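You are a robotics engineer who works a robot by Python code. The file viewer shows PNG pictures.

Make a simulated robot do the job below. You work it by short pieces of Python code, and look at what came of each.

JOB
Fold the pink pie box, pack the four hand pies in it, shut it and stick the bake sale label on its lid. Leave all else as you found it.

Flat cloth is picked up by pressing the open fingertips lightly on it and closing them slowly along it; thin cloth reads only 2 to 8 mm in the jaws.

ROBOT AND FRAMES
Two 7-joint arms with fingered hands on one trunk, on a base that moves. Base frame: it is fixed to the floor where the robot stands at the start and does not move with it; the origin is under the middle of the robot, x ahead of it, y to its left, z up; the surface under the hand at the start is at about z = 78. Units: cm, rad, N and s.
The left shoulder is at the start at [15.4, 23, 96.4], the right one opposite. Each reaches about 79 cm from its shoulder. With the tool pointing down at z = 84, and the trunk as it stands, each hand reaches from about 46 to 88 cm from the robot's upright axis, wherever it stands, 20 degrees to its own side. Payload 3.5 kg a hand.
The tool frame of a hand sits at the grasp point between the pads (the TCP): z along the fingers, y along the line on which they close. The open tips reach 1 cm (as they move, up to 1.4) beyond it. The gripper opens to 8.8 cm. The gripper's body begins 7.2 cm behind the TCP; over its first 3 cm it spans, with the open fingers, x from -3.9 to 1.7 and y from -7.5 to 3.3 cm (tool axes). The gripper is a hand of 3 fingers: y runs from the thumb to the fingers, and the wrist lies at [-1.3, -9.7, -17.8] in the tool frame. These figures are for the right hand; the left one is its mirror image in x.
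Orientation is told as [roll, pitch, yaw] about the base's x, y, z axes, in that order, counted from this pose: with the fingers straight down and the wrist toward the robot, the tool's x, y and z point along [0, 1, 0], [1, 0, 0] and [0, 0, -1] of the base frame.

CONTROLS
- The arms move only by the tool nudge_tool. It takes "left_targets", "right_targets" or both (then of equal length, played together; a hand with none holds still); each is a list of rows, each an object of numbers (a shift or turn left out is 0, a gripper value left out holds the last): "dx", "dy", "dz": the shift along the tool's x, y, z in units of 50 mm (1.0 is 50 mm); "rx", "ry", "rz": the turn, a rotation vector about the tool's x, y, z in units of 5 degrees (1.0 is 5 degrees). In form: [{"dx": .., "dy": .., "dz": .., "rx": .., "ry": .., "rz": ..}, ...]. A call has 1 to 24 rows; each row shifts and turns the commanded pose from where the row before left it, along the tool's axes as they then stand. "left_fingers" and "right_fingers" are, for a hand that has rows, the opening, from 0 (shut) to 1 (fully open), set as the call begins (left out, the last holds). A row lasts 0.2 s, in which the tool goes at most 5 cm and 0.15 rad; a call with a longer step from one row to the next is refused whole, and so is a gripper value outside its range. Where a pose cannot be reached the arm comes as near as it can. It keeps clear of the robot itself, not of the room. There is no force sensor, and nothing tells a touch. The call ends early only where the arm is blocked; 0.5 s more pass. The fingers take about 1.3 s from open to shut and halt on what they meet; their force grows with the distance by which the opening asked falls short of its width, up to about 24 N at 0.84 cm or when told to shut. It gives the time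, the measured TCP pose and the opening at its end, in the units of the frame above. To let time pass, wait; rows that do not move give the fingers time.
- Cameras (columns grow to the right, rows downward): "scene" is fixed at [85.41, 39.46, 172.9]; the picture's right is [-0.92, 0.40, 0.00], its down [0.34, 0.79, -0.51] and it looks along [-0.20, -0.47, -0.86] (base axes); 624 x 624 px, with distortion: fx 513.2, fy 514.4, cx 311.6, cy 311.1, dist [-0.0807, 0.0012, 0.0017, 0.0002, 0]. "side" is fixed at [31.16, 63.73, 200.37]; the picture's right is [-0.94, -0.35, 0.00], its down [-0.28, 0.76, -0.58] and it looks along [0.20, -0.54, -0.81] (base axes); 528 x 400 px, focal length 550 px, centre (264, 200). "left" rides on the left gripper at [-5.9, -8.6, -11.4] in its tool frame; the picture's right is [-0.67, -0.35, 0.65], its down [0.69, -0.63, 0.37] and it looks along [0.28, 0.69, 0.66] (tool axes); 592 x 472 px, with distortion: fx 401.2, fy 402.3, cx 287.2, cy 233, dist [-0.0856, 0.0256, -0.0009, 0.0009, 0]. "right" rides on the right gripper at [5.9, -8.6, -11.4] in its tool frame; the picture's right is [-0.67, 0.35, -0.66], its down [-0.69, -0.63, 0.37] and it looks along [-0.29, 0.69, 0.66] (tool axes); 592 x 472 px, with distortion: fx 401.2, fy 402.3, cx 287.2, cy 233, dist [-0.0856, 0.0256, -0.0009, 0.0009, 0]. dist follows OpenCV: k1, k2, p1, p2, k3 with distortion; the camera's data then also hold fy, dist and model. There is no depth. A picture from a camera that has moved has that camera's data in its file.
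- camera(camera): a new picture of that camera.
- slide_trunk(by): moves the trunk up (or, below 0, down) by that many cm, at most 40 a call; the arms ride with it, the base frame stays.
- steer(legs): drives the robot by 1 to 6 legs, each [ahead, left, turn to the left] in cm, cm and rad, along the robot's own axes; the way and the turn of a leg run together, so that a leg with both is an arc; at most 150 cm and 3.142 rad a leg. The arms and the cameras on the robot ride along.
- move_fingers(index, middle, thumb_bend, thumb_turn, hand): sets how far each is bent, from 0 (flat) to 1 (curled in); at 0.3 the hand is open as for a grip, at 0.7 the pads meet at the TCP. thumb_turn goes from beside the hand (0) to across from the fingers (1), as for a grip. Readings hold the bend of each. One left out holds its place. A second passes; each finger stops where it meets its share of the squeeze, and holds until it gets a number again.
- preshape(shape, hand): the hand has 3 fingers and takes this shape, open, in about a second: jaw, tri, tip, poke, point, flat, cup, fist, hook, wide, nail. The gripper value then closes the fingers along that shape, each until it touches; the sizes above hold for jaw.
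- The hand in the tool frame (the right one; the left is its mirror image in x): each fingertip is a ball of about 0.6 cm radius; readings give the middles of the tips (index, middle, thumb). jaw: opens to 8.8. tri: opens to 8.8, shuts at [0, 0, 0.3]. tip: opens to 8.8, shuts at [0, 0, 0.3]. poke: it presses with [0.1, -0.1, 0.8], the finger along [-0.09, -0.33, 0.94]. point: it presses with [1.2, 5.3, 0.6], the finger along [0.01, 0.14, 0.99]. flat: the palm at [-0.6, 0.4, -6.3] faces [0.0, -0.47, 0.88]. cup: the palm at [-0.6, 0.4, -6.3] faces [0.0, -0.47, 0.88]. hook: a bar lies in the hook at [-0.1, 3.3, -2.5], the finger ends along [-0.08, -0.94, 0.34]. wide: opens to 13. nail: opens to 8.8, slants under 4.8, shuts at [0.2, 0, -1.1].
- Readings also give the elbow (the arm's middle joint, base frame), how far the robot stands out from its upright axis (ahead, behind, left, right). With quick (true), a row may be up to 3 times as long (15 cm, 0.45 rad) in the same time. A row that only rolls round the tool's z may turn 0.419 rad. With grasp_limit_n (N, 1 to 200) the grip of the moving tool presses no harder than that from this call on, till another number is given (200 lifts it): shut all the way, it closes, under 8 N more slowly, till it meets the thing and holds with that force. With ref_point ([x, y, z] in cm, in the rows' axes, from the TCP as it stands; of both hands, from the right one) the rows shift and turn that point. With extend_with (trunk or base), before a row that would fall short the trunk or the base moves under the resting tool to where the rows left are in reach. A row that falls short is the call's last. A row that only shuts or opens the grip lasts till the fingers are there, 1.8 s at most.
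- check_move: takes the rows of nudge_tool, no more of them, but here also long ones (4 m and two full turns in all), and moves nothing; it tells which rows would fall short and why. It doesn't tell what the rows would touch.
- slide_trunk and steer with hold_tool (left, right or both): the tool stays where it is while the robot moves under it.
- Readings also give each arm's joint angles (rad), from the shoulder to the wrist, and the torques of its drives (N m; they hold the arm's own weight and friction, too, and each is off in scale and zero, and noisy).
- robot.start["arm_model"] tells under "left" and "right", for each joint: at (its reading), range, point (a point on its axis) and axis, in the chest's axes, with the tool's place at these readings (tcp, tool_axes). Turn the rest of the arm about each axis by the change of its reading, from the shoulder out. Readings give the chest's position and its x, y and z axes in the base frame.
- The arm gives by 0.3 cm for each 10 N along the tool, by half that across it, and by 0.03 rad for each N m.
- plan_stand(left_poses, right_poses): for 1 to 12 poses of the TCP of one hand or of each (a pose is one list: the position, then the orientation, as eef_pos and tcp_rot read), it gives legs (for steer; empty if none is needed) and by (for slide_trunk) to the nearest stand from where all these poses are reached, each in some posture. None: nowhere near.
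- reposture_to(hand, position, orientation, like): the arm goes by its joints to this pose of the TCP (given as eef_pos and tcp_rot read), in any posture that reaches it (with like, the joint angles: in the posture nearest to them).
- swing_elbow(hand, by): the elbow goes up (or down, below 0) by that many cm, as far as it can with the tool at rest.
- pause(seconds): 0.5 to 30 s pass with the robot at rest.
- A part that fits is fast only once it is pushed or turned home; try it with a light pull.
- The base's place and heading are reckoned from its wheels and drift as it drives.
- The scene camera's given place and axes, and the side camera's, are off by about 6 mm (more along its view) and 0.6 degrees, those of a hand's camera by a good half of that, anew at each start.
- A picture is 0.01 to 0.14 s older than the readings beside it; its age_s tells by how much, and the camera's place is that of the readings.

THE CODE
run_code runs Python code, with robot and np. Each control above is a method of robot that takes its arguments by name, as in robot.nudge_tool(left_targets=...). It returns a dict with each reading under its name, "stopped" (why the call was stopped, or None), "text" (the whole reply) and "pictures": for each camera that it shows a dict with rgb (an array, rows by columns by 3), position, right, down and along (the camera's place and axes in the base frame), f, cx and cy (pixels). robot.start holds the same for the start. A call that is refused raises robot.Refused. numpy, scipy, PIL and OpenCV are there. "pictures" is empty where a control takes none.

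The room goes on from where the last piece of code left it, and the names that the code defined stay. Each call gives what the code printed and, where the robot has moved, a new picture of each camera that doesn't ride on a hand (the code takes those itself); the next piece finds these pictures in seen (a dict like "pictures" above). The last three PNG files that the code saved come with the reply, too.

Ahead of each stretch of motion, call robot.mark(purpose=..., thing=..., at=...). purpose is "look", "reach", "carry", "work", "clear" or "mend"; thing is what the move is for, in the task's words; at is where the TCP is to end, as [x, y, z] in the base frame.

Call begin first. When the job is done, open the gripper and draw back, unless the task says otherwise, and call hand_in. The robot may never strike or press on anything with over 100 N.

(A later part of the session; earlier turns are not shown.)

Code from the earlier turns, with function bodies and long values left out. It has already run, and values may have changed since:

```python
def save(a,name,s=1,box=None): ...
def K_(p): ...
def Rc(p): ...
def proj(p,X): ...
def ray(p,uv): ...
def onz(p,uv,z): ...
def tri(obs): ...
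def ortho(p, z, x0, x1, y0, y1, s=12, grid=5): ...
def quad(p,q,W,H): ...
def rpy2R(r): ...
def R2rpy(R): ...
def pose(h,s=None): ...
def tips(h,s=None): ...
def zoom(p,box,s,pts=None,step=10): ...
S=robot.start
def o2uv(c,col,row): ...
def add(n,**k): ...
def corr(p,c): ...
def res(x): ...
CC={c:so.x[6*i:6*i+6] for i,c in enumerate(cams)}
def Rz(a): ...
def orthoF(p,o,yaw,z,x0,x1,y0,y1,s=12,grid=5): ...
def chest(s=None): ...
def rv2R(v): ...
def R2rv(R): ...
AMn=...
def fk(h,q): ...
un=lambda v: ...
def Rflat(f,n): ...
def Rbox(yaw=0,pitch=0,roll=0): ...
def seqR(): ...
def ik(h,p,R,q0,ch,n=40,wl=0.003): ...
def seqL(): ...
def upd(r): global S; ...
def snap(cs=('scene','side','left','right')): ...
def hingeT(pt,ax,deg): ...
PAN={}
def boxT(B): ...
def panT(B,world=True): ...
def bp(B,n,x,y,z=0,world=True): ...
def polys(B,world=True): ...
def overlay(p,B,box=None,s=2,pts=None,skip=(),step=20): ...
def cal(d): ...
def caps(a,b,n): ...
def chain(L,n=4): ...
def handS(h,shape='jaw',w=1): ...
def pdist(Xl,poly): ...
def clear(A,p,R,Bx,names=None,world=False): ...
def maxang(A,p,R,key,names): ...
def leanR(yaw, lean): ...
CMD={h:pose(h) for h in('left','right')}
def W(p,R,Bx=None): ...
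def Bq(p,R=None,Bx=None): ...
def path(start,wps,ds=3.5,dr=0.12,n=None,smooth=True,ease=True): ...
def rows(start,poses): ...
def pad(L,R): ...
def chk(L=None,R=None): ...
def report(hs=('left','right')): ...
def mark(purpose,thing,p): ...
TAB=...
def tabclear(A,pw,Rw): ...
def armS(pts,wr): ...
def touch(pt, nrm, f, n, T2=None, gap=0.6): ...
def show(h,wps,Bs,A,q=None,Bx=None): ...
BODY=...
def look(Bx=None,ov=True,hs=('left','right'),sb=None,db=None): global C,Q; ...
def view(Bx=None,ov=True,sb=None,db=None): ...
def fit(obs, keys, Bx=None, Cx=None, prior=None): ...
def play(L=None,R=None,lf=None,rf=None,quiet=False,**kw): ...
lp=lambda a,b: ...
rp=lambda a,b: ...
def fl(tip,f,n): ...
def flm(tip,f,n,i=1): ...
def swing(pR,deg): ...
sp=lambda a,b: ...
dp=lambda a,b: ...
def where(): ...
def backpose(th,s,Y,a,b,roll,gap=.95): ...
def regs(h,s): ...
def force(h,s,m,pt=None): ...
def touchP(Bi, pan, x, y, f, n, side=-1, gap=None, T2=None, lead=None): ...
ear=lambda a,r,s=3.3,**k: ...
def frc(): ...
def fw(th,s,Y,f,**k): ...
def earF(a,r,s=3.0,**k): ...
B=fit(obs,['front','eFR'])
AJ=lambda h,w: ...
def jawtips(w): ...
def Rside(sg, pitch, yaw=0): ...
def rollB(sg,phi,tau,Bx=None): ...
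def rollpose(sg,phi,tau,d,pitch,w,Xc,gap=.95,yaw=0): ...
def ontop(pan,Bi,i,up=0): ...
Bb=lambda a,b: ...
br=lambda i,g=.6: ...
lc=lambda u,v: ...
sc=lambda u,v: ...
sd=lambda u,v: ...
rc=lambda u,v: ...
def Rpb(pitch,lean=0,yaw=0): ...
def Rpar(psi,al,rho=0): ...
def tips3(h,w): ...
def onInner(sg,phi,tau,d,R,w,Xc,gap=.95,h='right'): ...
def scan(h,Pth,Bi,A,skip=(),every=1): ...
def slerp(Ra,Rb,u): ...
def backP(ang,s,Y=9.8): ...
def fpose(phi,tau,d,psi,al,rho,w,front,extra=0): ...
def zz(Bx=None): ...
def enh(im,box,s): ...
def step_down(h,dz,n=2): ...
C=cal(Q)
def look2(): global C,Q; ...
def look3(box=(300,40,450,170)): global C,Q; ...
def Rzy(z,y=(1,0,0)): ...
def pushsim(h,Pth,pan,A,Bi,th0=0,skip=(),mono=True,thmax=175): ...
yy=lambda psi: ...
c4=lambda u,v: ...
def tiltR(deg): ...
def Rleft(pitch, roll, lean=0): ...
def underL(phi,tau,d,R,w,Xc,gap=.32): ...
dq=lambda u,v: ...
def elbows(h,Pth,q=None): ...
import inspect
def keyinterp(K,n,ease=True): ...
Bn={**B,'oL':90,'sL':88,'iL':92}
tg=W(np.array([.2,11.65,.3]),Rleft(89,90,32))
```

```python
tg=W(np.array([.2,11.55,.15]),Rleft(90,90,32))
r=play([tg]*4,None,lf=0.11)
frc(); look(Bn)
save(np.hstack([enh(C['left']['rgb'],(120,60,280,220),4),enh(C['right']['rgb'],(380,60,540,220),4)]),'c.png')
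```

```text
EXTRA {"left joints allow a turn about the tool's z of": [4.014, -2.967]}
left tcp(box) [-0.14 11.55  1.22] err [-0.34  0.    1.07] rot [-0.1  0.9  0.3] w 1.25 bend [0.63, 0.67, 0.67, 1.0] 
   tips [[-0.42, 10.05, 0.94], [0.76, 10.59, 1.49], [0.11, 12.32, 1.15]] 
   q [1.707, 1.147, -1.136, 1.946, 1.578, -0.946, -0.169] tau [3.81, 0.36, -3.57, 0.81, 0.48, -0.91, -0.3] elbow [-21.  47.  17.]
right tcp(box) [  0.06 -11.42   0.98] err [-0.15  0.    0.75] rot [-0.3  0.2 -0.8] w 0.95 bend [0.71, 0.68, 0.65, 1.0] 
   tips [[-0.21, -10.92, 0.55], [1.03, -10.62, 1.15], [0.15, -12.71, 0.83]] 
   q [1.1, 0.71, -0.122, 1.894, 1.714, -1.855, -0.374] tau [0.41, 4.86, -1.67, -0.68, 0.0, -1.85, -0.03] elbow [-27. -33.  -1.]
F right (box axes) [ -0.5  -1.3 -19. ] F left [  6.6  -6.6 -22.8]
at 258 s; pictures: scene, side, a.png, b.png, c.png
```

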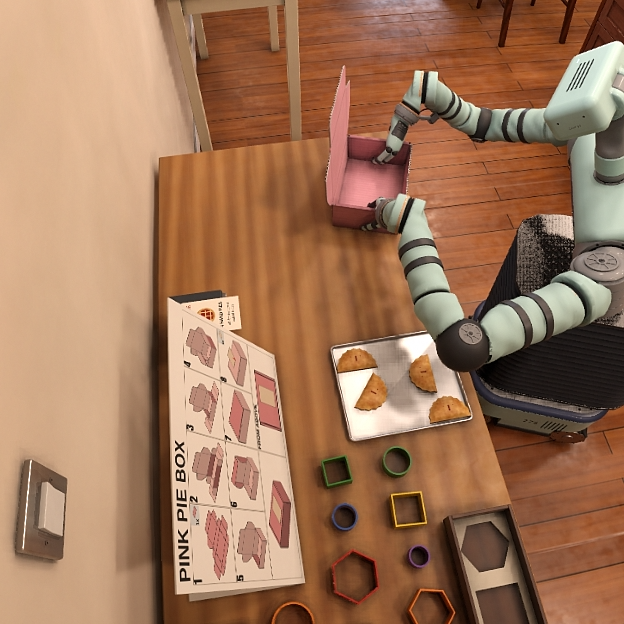

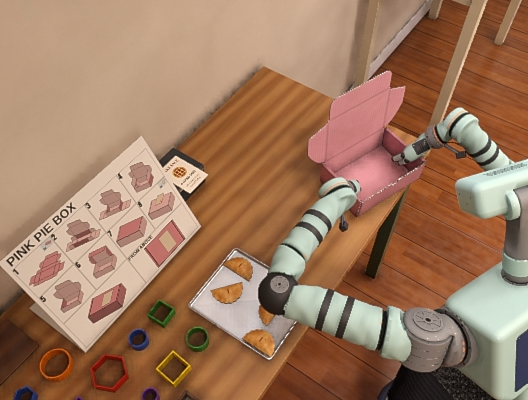

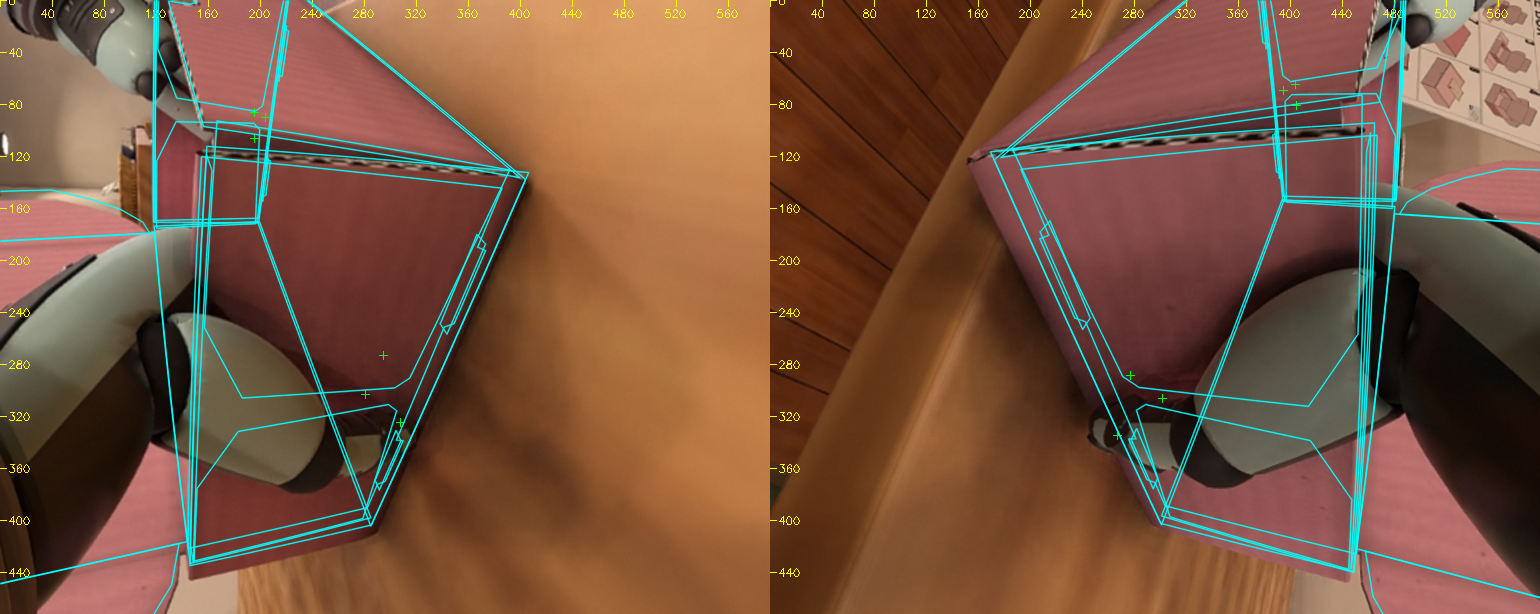

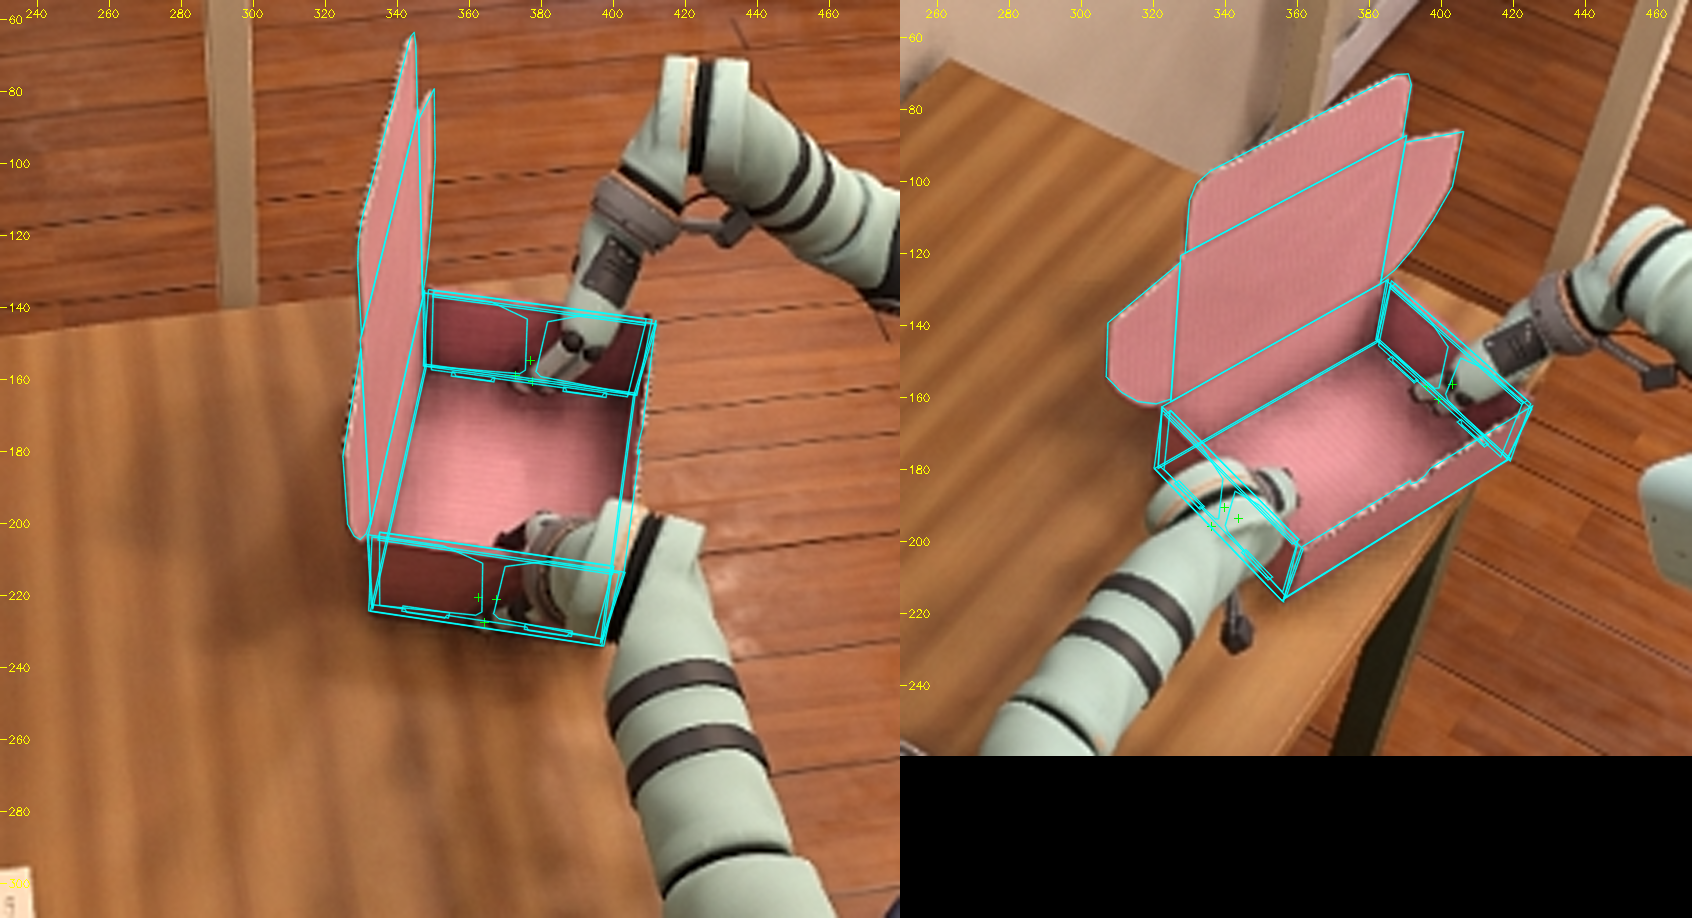

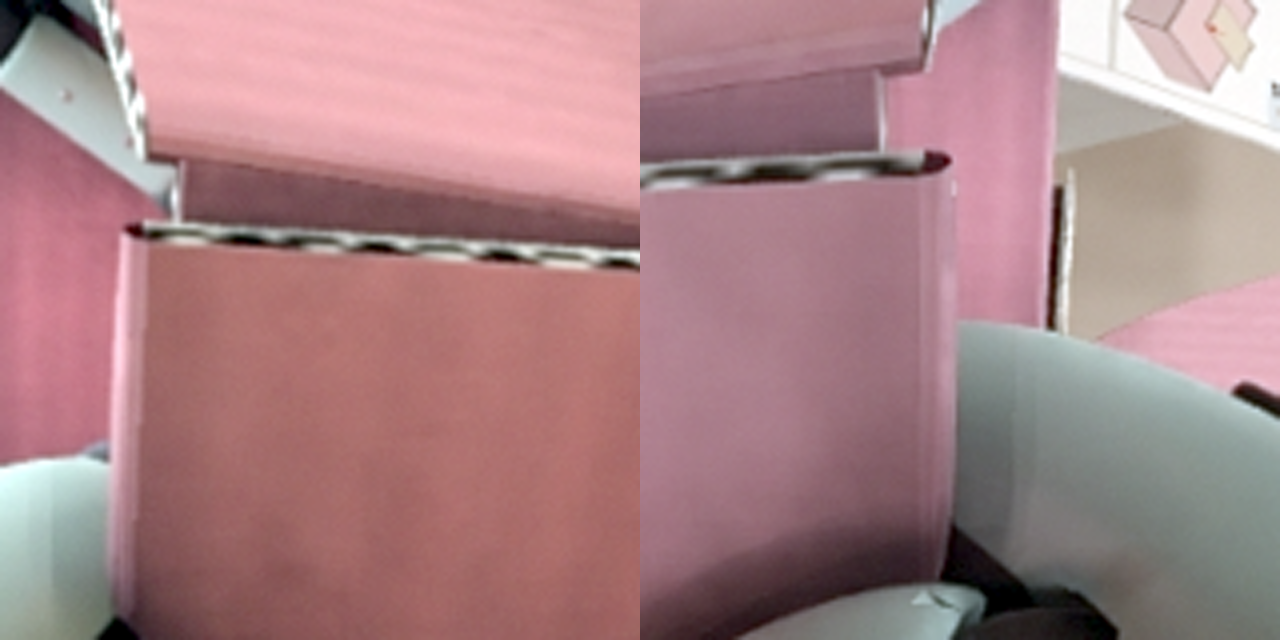

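```python
B.update(oL=90,sL=88,iL=92)
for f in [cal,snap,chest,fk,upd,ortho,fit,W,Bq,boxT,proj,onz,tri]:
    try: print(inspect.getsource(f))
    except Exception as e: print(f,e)
for k in ['lid','tuck','flL','flR','back','front']: print(k,PAN[k])
for k in ['trunk travel left (down, up)','robot x, y, heading','stands out','chest position','chest axes']: print(k,S[k],robot.start[k])
print(BODY)
```

```text
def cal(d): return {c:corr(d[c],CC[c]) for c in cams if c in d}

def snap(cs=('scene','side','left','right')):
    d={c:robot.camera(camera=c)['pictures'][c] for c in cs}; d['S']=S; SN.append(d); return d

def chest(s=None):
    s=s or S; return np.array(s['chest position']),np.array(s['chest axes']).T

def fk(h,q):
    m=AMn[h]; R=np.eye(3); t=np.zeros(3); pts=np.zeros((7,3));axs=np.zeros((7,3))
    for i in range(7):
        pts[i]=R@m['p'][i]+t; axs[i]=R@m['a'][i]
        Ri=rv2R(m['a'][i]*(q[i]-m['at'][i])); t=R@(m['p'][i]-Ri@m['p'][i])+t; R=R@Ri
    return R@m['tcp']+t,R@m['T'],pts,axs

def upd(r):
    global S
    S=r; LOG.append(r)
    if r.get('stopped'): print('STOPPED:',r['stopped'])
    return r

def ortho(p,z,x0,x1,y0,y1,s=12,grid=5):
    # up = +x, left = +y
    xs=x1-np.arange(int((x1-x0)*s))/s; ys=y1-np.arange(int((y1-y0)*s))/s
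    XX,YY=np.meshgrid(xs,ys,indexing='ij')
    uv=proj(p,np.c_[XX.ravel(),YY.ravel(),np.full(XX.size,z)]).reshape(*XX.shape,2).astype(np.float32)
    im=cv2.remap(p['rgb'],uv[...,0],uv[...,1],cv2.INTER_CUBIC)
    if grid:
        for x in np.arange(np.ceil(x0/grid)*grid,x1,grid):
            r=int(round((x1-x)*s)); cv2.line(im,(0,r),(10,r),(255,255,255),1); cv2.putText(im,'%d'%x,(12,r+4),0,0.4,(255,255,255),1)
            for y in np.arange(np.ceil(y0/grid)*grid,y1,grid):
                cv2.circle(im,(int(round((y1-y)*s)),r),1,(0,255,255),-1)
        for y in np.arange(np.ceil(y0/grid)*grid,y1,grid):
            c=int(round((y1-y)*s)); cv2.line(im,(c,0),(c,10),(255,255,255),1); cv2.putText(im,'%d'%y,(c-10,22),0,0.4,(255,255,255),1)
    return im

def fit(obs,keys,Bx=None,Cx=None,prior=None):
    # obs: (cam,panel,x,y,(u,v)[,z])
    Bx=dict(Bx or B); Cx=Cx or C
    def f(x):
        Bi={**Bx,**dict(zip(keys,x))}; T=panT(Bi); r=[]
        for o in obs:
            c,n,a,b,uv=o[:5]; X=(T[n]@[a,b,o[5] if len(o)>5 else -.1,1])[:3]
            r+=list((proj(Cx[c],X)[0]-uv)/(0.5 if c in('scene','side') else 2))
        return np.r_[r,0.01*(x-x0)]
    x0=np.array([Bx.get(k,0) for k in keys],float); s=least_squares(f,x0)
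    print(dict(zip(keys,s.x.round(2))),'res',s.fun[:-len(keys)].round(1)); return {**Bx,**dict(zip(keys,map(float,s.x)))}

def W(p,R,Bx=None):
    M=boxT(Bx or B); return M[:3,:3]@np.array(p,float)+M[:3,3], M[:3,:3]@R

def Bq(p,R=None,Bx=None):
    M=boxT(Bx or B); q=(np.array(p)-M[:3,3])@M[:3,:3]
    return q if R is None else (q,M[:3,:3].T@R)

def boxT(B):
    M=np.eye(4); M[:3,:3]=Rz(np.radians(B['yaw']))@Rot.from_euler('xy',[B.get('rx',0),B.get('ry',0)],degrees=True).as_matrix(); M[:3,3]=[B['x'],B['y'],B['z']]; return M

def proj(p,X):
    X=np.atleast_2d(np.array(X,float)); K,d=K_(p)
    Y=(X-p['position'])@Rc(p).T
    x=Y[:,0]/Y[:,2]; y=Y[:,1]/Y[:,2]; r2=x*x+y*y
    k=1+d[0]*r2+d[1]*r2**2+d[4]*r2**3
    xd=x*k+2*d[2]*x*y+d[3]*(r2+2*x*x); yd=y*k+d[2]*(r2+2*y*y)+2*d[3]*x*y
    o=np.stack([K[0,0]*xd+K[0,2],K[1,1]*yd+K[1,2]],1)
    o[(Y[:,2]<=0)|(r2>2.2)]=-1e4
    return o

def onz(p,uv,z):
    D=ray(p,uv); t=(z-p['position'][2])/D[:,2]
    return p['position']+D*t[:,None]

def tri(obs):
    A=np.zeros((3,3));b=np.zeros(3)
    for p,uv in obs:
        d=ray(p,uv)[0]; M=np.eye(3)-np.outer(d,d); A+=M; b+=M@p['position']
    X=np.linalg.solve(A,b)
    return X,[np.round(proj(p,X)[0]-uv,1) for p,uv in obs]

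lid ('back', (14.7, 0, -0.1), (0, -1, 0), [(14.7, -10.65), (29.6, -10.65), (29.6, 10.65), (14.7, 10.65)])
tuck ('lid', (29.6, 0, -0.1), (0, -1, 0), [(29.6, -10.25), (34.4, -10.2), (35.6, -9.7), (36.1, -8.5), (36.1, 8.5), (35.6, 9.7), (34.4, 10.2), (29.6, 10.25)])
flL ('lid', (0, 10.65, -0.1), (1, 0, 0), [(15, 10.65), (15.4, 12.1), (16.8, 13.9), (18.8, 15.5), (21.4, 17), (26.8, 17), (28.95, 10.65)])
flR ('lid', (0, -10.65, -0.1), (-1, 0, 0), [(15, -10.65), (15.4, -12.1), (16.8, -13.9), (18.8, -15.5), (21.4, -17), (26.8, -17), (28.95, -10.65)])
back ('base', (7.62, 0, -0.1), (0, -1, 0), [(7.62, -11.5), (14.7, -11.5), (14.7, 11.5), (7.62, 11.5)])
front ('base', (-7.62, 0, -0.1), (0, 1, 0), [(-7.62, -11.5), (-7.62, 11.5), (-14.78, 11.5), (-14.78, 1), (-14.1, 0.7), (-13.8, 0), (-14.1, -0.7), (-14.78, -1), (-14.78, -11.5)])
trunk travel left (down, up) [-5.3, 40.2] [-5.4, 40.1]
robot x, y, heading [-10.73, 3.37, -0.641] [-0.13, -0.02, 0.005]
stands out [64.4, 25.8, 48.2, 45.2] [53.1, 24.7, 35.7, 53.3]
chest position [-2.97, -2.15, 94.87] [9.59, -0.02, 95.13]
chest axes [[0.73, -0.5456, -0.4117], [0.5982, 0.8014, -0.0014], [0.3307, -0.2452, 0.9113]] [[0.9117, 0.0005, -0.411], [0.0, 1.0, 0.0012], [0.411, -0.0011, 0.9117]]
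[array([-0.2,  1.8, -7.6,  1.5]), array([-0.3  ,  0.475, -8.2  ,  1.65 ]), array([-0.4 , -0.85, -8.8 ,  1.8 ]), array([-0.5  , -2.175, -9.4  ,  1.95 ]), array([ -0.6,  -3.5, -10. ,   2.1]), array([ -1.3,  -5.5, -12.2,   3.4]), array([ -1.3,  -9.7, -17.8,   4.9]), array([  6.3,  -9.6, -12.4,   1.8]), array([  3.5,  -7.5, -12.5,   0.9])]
at 258 s; pictures: none, as the robot has not moved
```

```python
pl,Rl=pose('left'); pr,Rr=pose('right')
Lt=(pl+np.array([0,0,.15]),Rl); Rt_=(pr+np.array([0,0,.15]),Rr)
mark('carry','pie box fully onto the table',[44.3,-30.5,80])
r=play(path(CMD['left'],[Lt],n=2)+[Lt]*2,path(CMD['right'],[Rt_],n=2)+[Rt_]*2,lf=0,rf=0,grasp_limit_n=12)
G0={h:Bq(*pose(h)) for h in('left','right')}
r=upd(robot.slide_trunk(by=9)); print(r['text'][:1500])
report(); look(None,ov=False)
```

```text
EXTRA {"left joints allow a turn about the tool's z of": [4.014, -2.967], "right joints allow a turn about the tool's z of": [2.269, -3.84]}
left tcp(box) [-0.14 11.54  1.38] err [-0.   -0.01  0.01] rot [0.5 0.2 0.3] w 0.92 bend [0.65, 0.66, 0.69, 1.0] 
   tips [[-0.54, 10.22, 0.93], [0.85, 10.43, 1.63], [0.07, 12.21, 1.18]] 
   q [1.719, 1.157, -1.134, 1.972, 1.576, -0.965, -0.138] tau [17.04, 3.73, 8.89, 0.1, 0.29, 0.37, -0.08] elbow [-21.  47.  17.]
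right tcp(box) [ -0.13 -11.59   1.  ] err [-0.19 -0.17 -0.13] rot [-0.2  0.1 -0.1] w 0.79 bend [0.71, 0.69, 0.66, 1.0] 
   tips [[-0.31, -10.94, 0.7], [0.75, -10.95, 1.2], [-0.04, -12.71, 0.91]] 
   q [1.105, 0.728, -0.126, 1.915, 1.728, -1.861, -0.349] tau [11.36, 4.72, 3.63, 2.69, 0.16, 0.52, -0.07] elbow [-27. -33.  -1.]
time: 261.1
left_eef_pos: [43.27, -27.55, 88.67]
left_tcp_rot: [0.539, 0.004, -2.168]
left_width: 0.92
left_shape: jaw
left_bend: [0.67, 0.66, 0.69, 1.0]
left_fingertips: [[-0.51, 1.26, 0.24], [0.97, 1.12, 0.28], [0.05, -0.54, 0.24]]
left_joint angles: [1.436, 0.965, -1.019, 1.74, 1.604, -0.997, -0.349]
left_joint torques: [20.75, 4.58, 10.13, 0.74, 0.2, 0.44, 0.02]
left_elbow: [42.53, 14.34, 102.7]
right_eef_pos: [30.34, -46.6, 88.1]
right_tcp_rot: [-0.552, 0.044, 0.917]
right_width: 0.72
right_shape: jaw
right_bend: [0.71, 0.69, 0.66, 1.0]
right_fingertips: [[0.33, 0.65, 0.12], [-0.9, 0.78, 0.39], [-0.05, -1.11, 0.19]]
right_joint angles: [1.124, 0.934, -0.562, 1.696, 1.719, -1.325, -0.597]
right_joint torques: [13.46, 5.85, 5.83, 2.52, 0.26, 0.45, -0.01]
right_elbow: [-9.47, -49.77, 96.21]
trunk travel left (down, up): [-14.3, 31.2]
robot x, y, heading: [-10.73, 3.38, -0.641]
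stands out: [64.5, 25.8, 46.8, 49.9]
chest position: [-6.29, 0.43, 105.83]
chest axes: [[0.774, -0.5776, -0.2594], [0.5982, 0.8014, 0.0002], [0.2077, -0.1553, 0.9658]]
left tcp(box) [ 0.11 11.36 10.22] err [ 0.24 -0.2   8.85] rot [0.3 0.2 0. ] w 0.92 bend [0.67, 0.66, 0.69, 1.0] 
   tips [[-0.2, 10.1, 9.75], [1.09, 10.24, 10.47], [0.27, 11.9, 10.04]] 
   q [1.436, 0.965, -1.019, 1.74, 1.604, -0.997, -0.349] tau [20.75, 4.58, 10.13, 0.74, 0.2, 0.44, 0.02] elbow [-24.  45.  24.]
right tcp(box) [  0.24 -11.67   9.65] err [ 0.18 -0.24  8.52] rot [-0.2  0.3 -0.2] w 0.72 bend [0.71, 0.69, 0.66, 1.0] 
   tips [[0.05, -11.02, 9.35], [1.25, -10.93, 9.76], [0.32, -12.79, 9.56]] 
   q [1.124, 0.934, -0.562, 1.696, 1.719, -1.325, -0.597] tau [13.46, 5.85, 5.83, 2.52, 0.26, 0.45, -0.01] elbow [-31. -37.  18.]
at 261 s; pictures: scene, side, a.png, b.png
```

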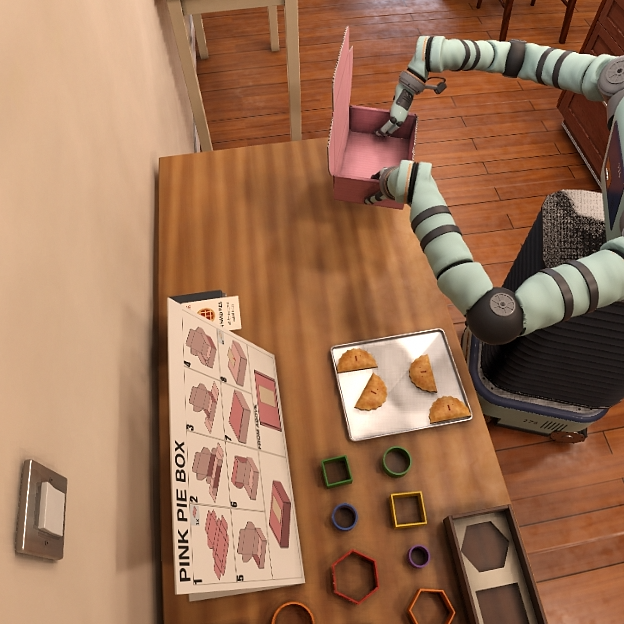

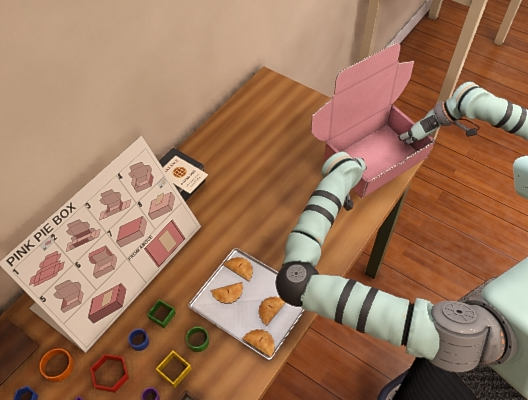

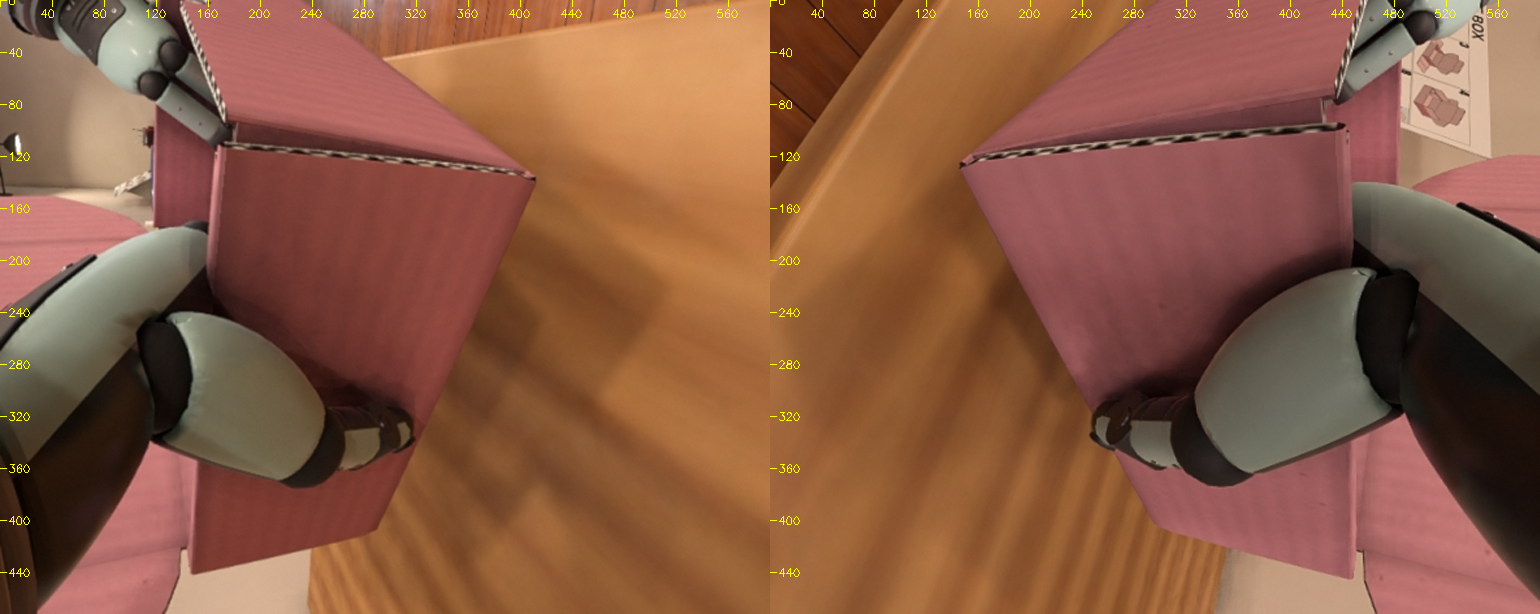

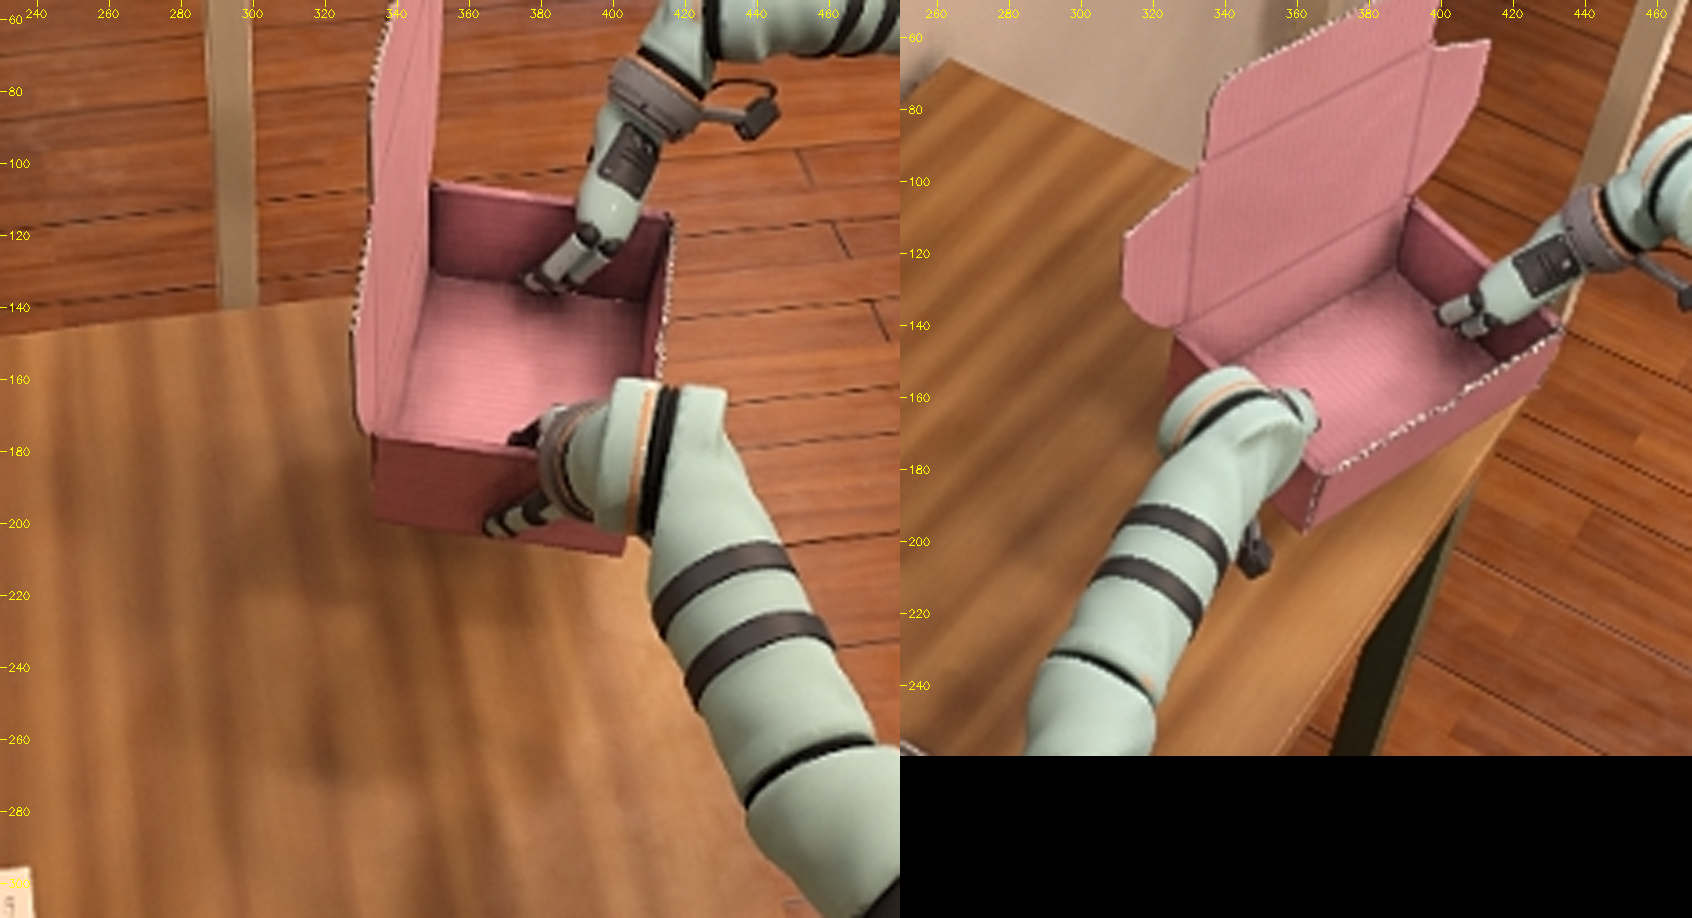

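```python
def kab(Gs,Ps):
    # box pose from both TCPs (position) keeping level
    gl,gr=Gs['left'][0],Gs['right'][0]; pl,pr=Ps
    yaw=np.degrees(np.arctan2(*(pl-pr)[[1,0]])-np.arctan2(*(gl-gr)[[1,0]]))
    c=(pl+pr)/2-Rz(np.radians(yaw))@((gl+gr)/2)
    return dict(x=float(c[0]),y=float(c[1]),z=float(c[2]),yaw=float(yaw))
Bh={**B,**kab(G0,(pose('left')[0],pose('right')[0]))}; print(Bh)
c,Rch=chest(); print('shoulders',[ (c+Rch@AMn[h]['p'][1]).round(1) for h in('left','right')])
view(Bh,sb=(230,20,480,275),db=(250,25,470,235))
nT=un(np.array([TAB[1][0]-TAB[0][0],TAB[1][1]-TAB[0][1]])); lT=np.array([-nT[1],nT[0]]); print(nT,np.degrees(np.arctan2(nT[1],nT[0])))
print(CC)
```

```text
{'x': 36.93028636824658, 'y': -37.12934451151297, 'z': 87.195, 'yaw': -34.19989066345053, 'back': 86, 'lid': 0, 'eBR': 90, 'front': 86, 'eFR': 90, 'oR': 91.01286487791208, 'sR': 88, 'iR': 92, 'eBL': 90, 'eFL': 90, 'oL': 90, 'sL': 88, 'iL': 92}
shoulders [array([ 11.9,  15.7, 108. ]), array([-15.5, -21.8, 106.3])]
[ 0.9678506  -0.25152577] -14.567817546508625
{'scene': array([-0.11122433, -0.01564641,  0.66233127,  0.00455956,  0.00308997,
       -0.00310717]), 'side': array([-0.07467567, -0.12851847, -0.09432441, -0.00737648, -0.00119379,
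        0.0010205 ]), 'left': array([ 0.07648188, -0.07312709, -0.73976171, -0.00306612, -0.00154156,
       -0.00308152]), 'right': array([-3.60314077e-01,  1.77522606e-01,  3.02636130e-01, -1.47642558e-03,
        1.92734825e-03,  3.36516796e-04])}
at 261 s; pictures: a.png, b.png
```

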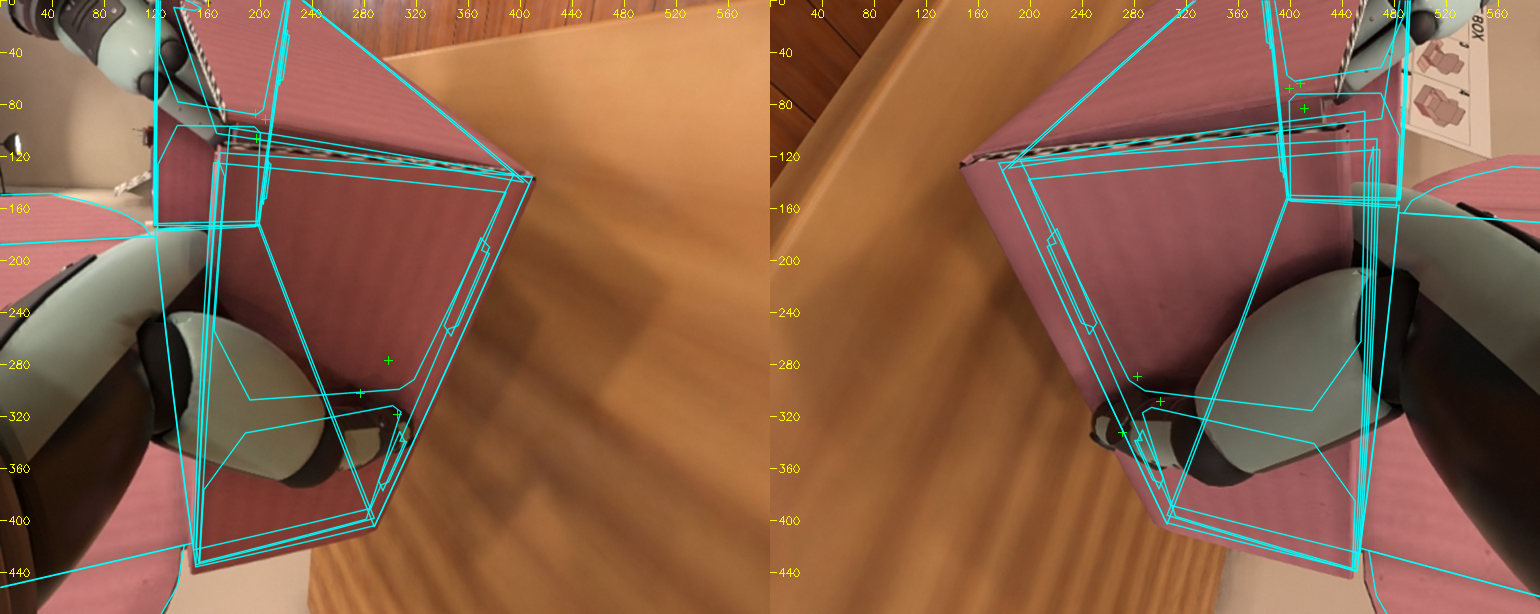

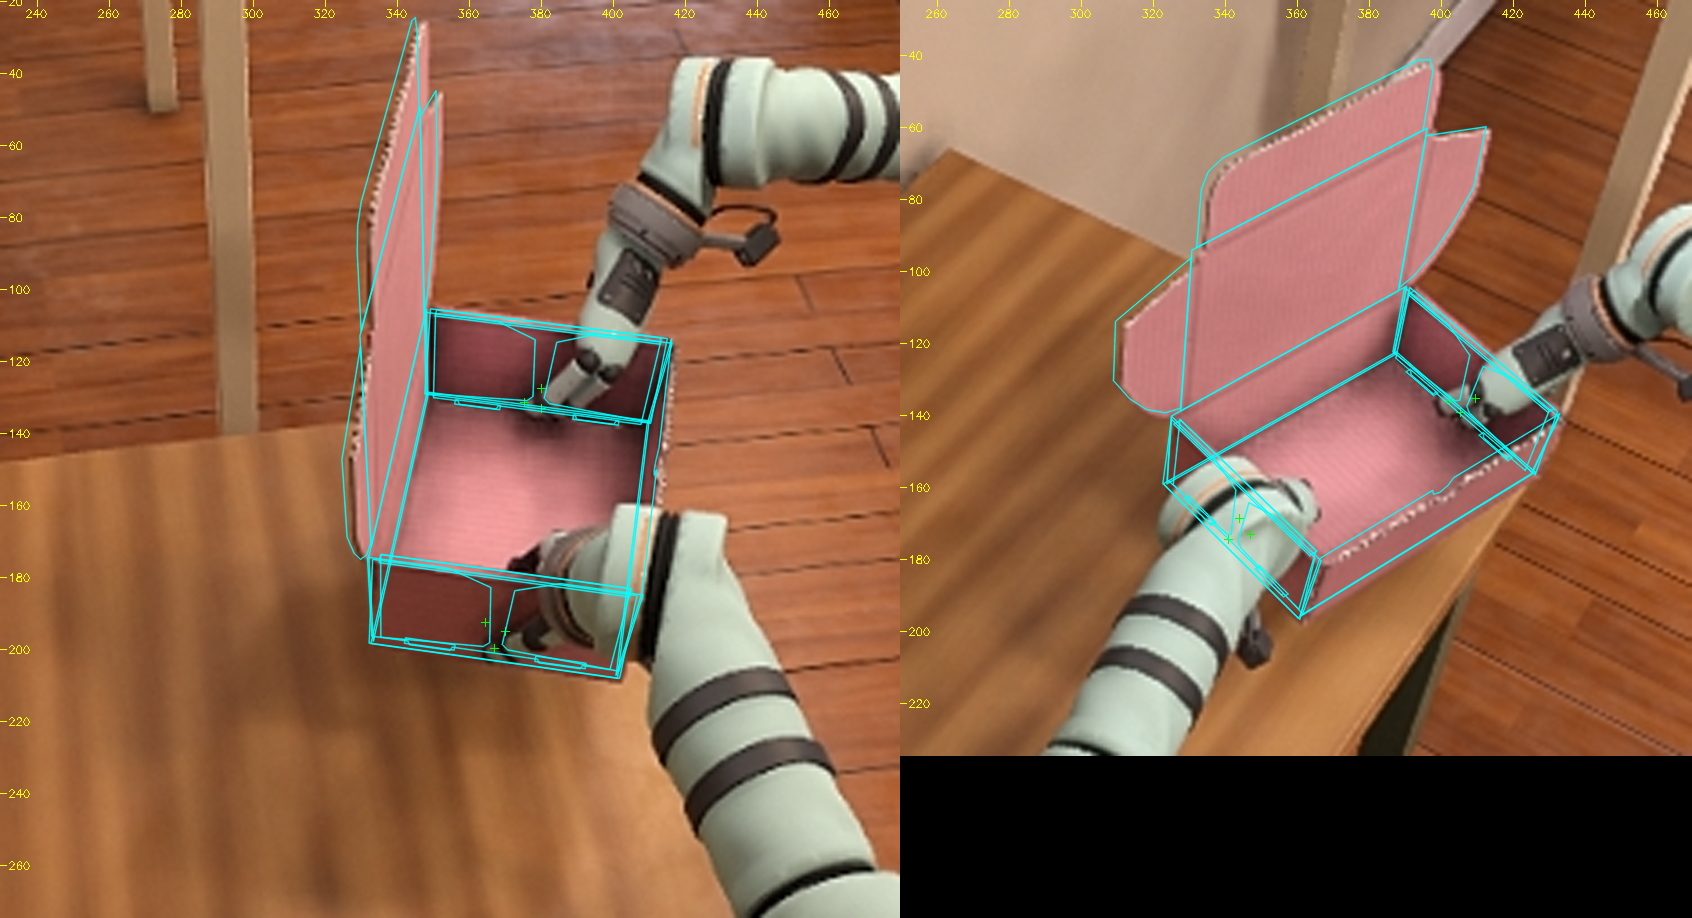

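```python
T0=np.array(TAB[0][:2],float)
cB=T0+15*nT+34*lT; cR=T0-38*nT+34*lT; hd=np.arctan2(nT[1],nT[0])
x0,y0,h0=S['robot x, y, heading']; d=(cR-[x0,y0])@Rz(h0)[:2,:2]; tn=hd-h0
leg=Rz(-tn/2)[:2,:2]@d/np.sinc(tn/2/np.pi); print(cB,cR,leg,tn)
mark('carry','pie box fully onto the table',[cB[0],cB[1],88])
r=upd(robot.steer(legs=[[float(leg[0]),float(leg[1]),float(tn)]])); print(S['robot x, y, heading'])
CMD['left']=pose('left'); CMD['right']=pose('right')
Bh={**B,**kab(G0,(pose('left')[0],pose('right')[0])),'ry':-2}; print(Bh)
SB=(200,60,450,315); DB=(210,50,430,260)
look(Bh)
```

```text
[ 45.36662042 -26.51690141] [ -5.92946152 -13.1860358 ] [ 11.56979532 -12.93654832] 0.38674361898362236
[-5.83, -13.34, -0.263]
{'x': 53.31651170253287, 'y': -33.16381511095219, 'z': 87.42500000000001, 'yaw': -12.351341693695762, 'back': 86, 'lid': 0, 'eBR': 90, 'front': 86, 'eFR': 90, 'oR': 91.01286487791208, 'sR': 88, 'iR': 92, 'eBL': 90, 'eFL': 90, 'oL': 90, 'sL': 88, 'iL': 92, 'ry': -2}
at 263 s; pictures: scene, side, a.png, b.png
```

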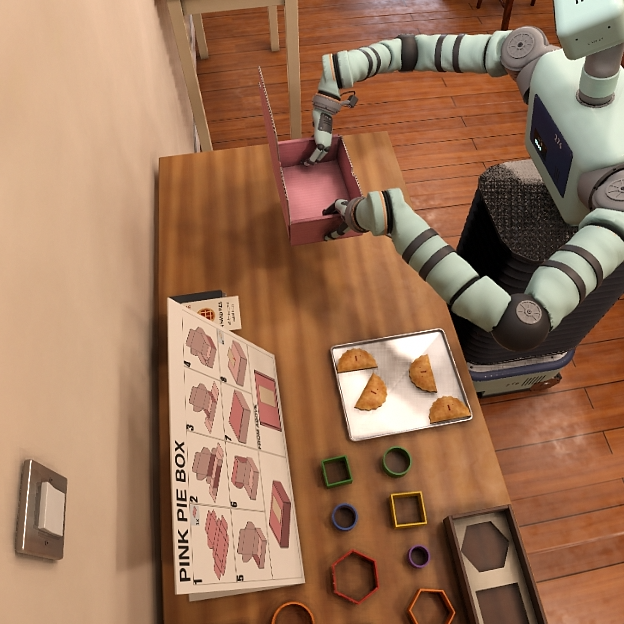

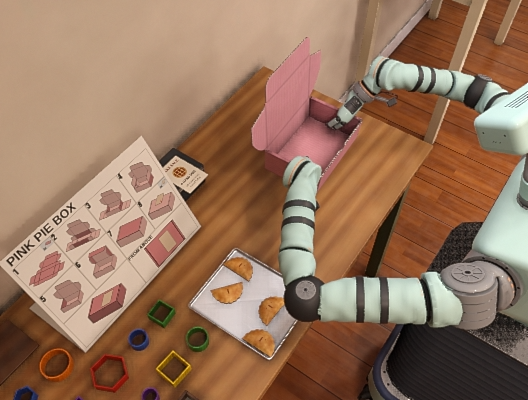

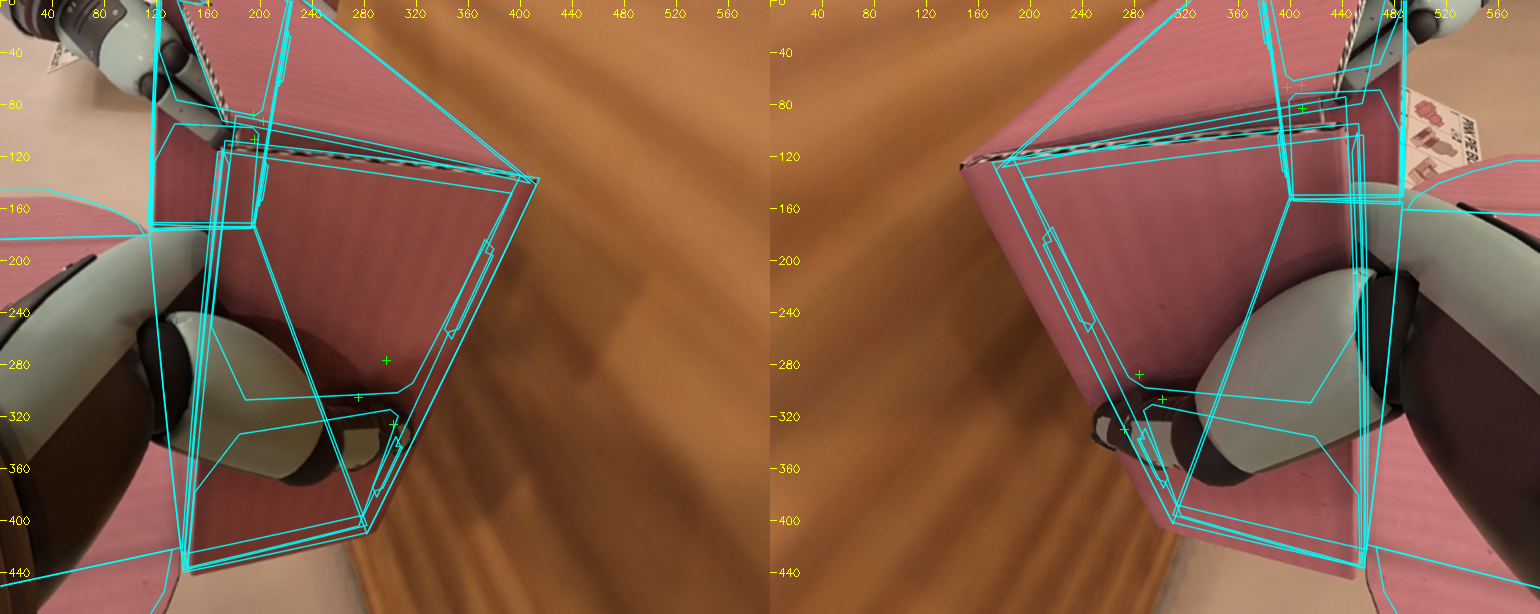

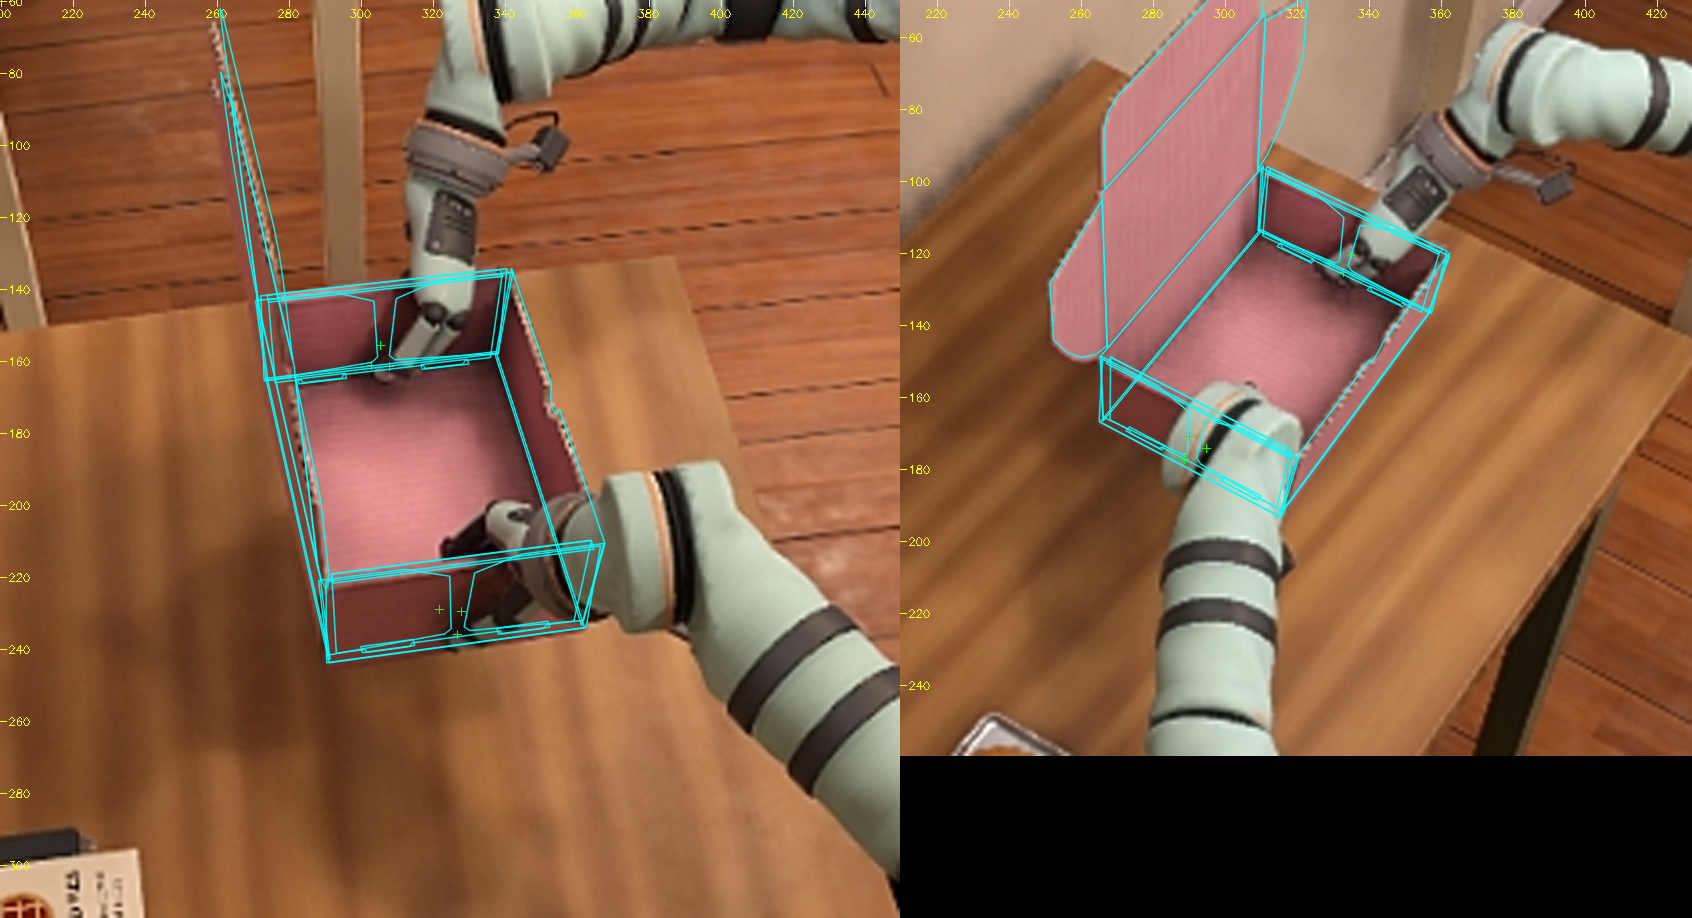

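```python
Bh['ry']=0
G1={h:Bq(*pose(h),Bx=Bh) for h in('left','right')}; print({h:G1[h][0].round(2) for h in G1})
Bt={**B,'x':float(cB[0]),'y':float(cB[1]),'z':78.45,'yaw':-14.57}
mid={**Bt,'z':80.6}
mid['x']+=.5; mid['y']-=.4
P={h:path(CMD[h],[W(*G1[h],Bx=mid),W(G1[h][0]+[0,0,-.05],G1[h][1],Bx=Bt)],n=9) for h in G1}
r=chk(P['left'],P['right']); print(elbows('left',P['left'])[-1],elbows('right',P['right'])[-1])
if 'every row is in reach' in r:
    mark('carry','pie box fully onto the table',[cB[0],cB[1],79.7])
    B=Bt; r=play(P['left'],P['right']); frc(); SB=(230,80,480,335); DB=(210,70,430,280); look()
```

```text
{'left': array([-0.14, 11.46,  1.43]), 'right': array([ -0.13, -11.51,   0.94])}
every row is in reach
left fingertips at the last pose, as now bent (base frame): [[47.4, -16.4, 79.4], [48.7, -16.5, 80.0], [48.5, -14.6, 79.7]]
right fingertips at the last pose, as now bent (base frame): [[42.3, -37.0, 79.1], [43.5, -37.2, 79.7], [42.1, -38.8, 79.4]]
(98.4, 97.0) (89.8, 90.7)
EXTRA {"left joints allow a turn about the tool's z of": [4.712, -2.269], "right joints allow a turn about the tool's z of": [1.92, -4.887]}
left tcp(box) [-0.17 11.43  1.57] err [-0.03 -0.03  0.19] rot [-0.1  0.2 -0. ] w 0.87 bend [0.67, 0.66, 0.7, 1.0] 
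   tips [[-0.47, 10.12, 1.11], [0.87, 10.31, 1.82], [0.11, 12.03, 1.41]] 
   q [1.117, 1.145, -1.019, 2.072, 1.309, -0.824, -0.295] tau [11.53, 5.89, 4.68, 0.81, 0.19, -0.29, -0.24] elbow [-23.  46.  20.]
right tcp(box) [ -0.08 -11.78   0.99] err [ 0.05 -0.27  0.09] rot [ 0.1  0.5 -0.3] w 0.9 bend [0.71, 0.69, 0.65, 1.0] 
   tips [[-0.37, -11.2, 0.54], [0.94, -11.06, 1.09], [-0.0, -12.9, 0.9]] 
   q [0.859, 0.908, -0.658, 2.068, 1.295, -1.213, -0.286] tau [8.37, 5.33, 3.37, 1.88, 0.04, -0.35, -0.12] elbow [-25. -43.  12.]
F right (box axes) [-0.  -1.4 -3.7] F left [-0.2  2.3 -1.2]
at 266 s; pictures: scene, side, a.png, b.png
```

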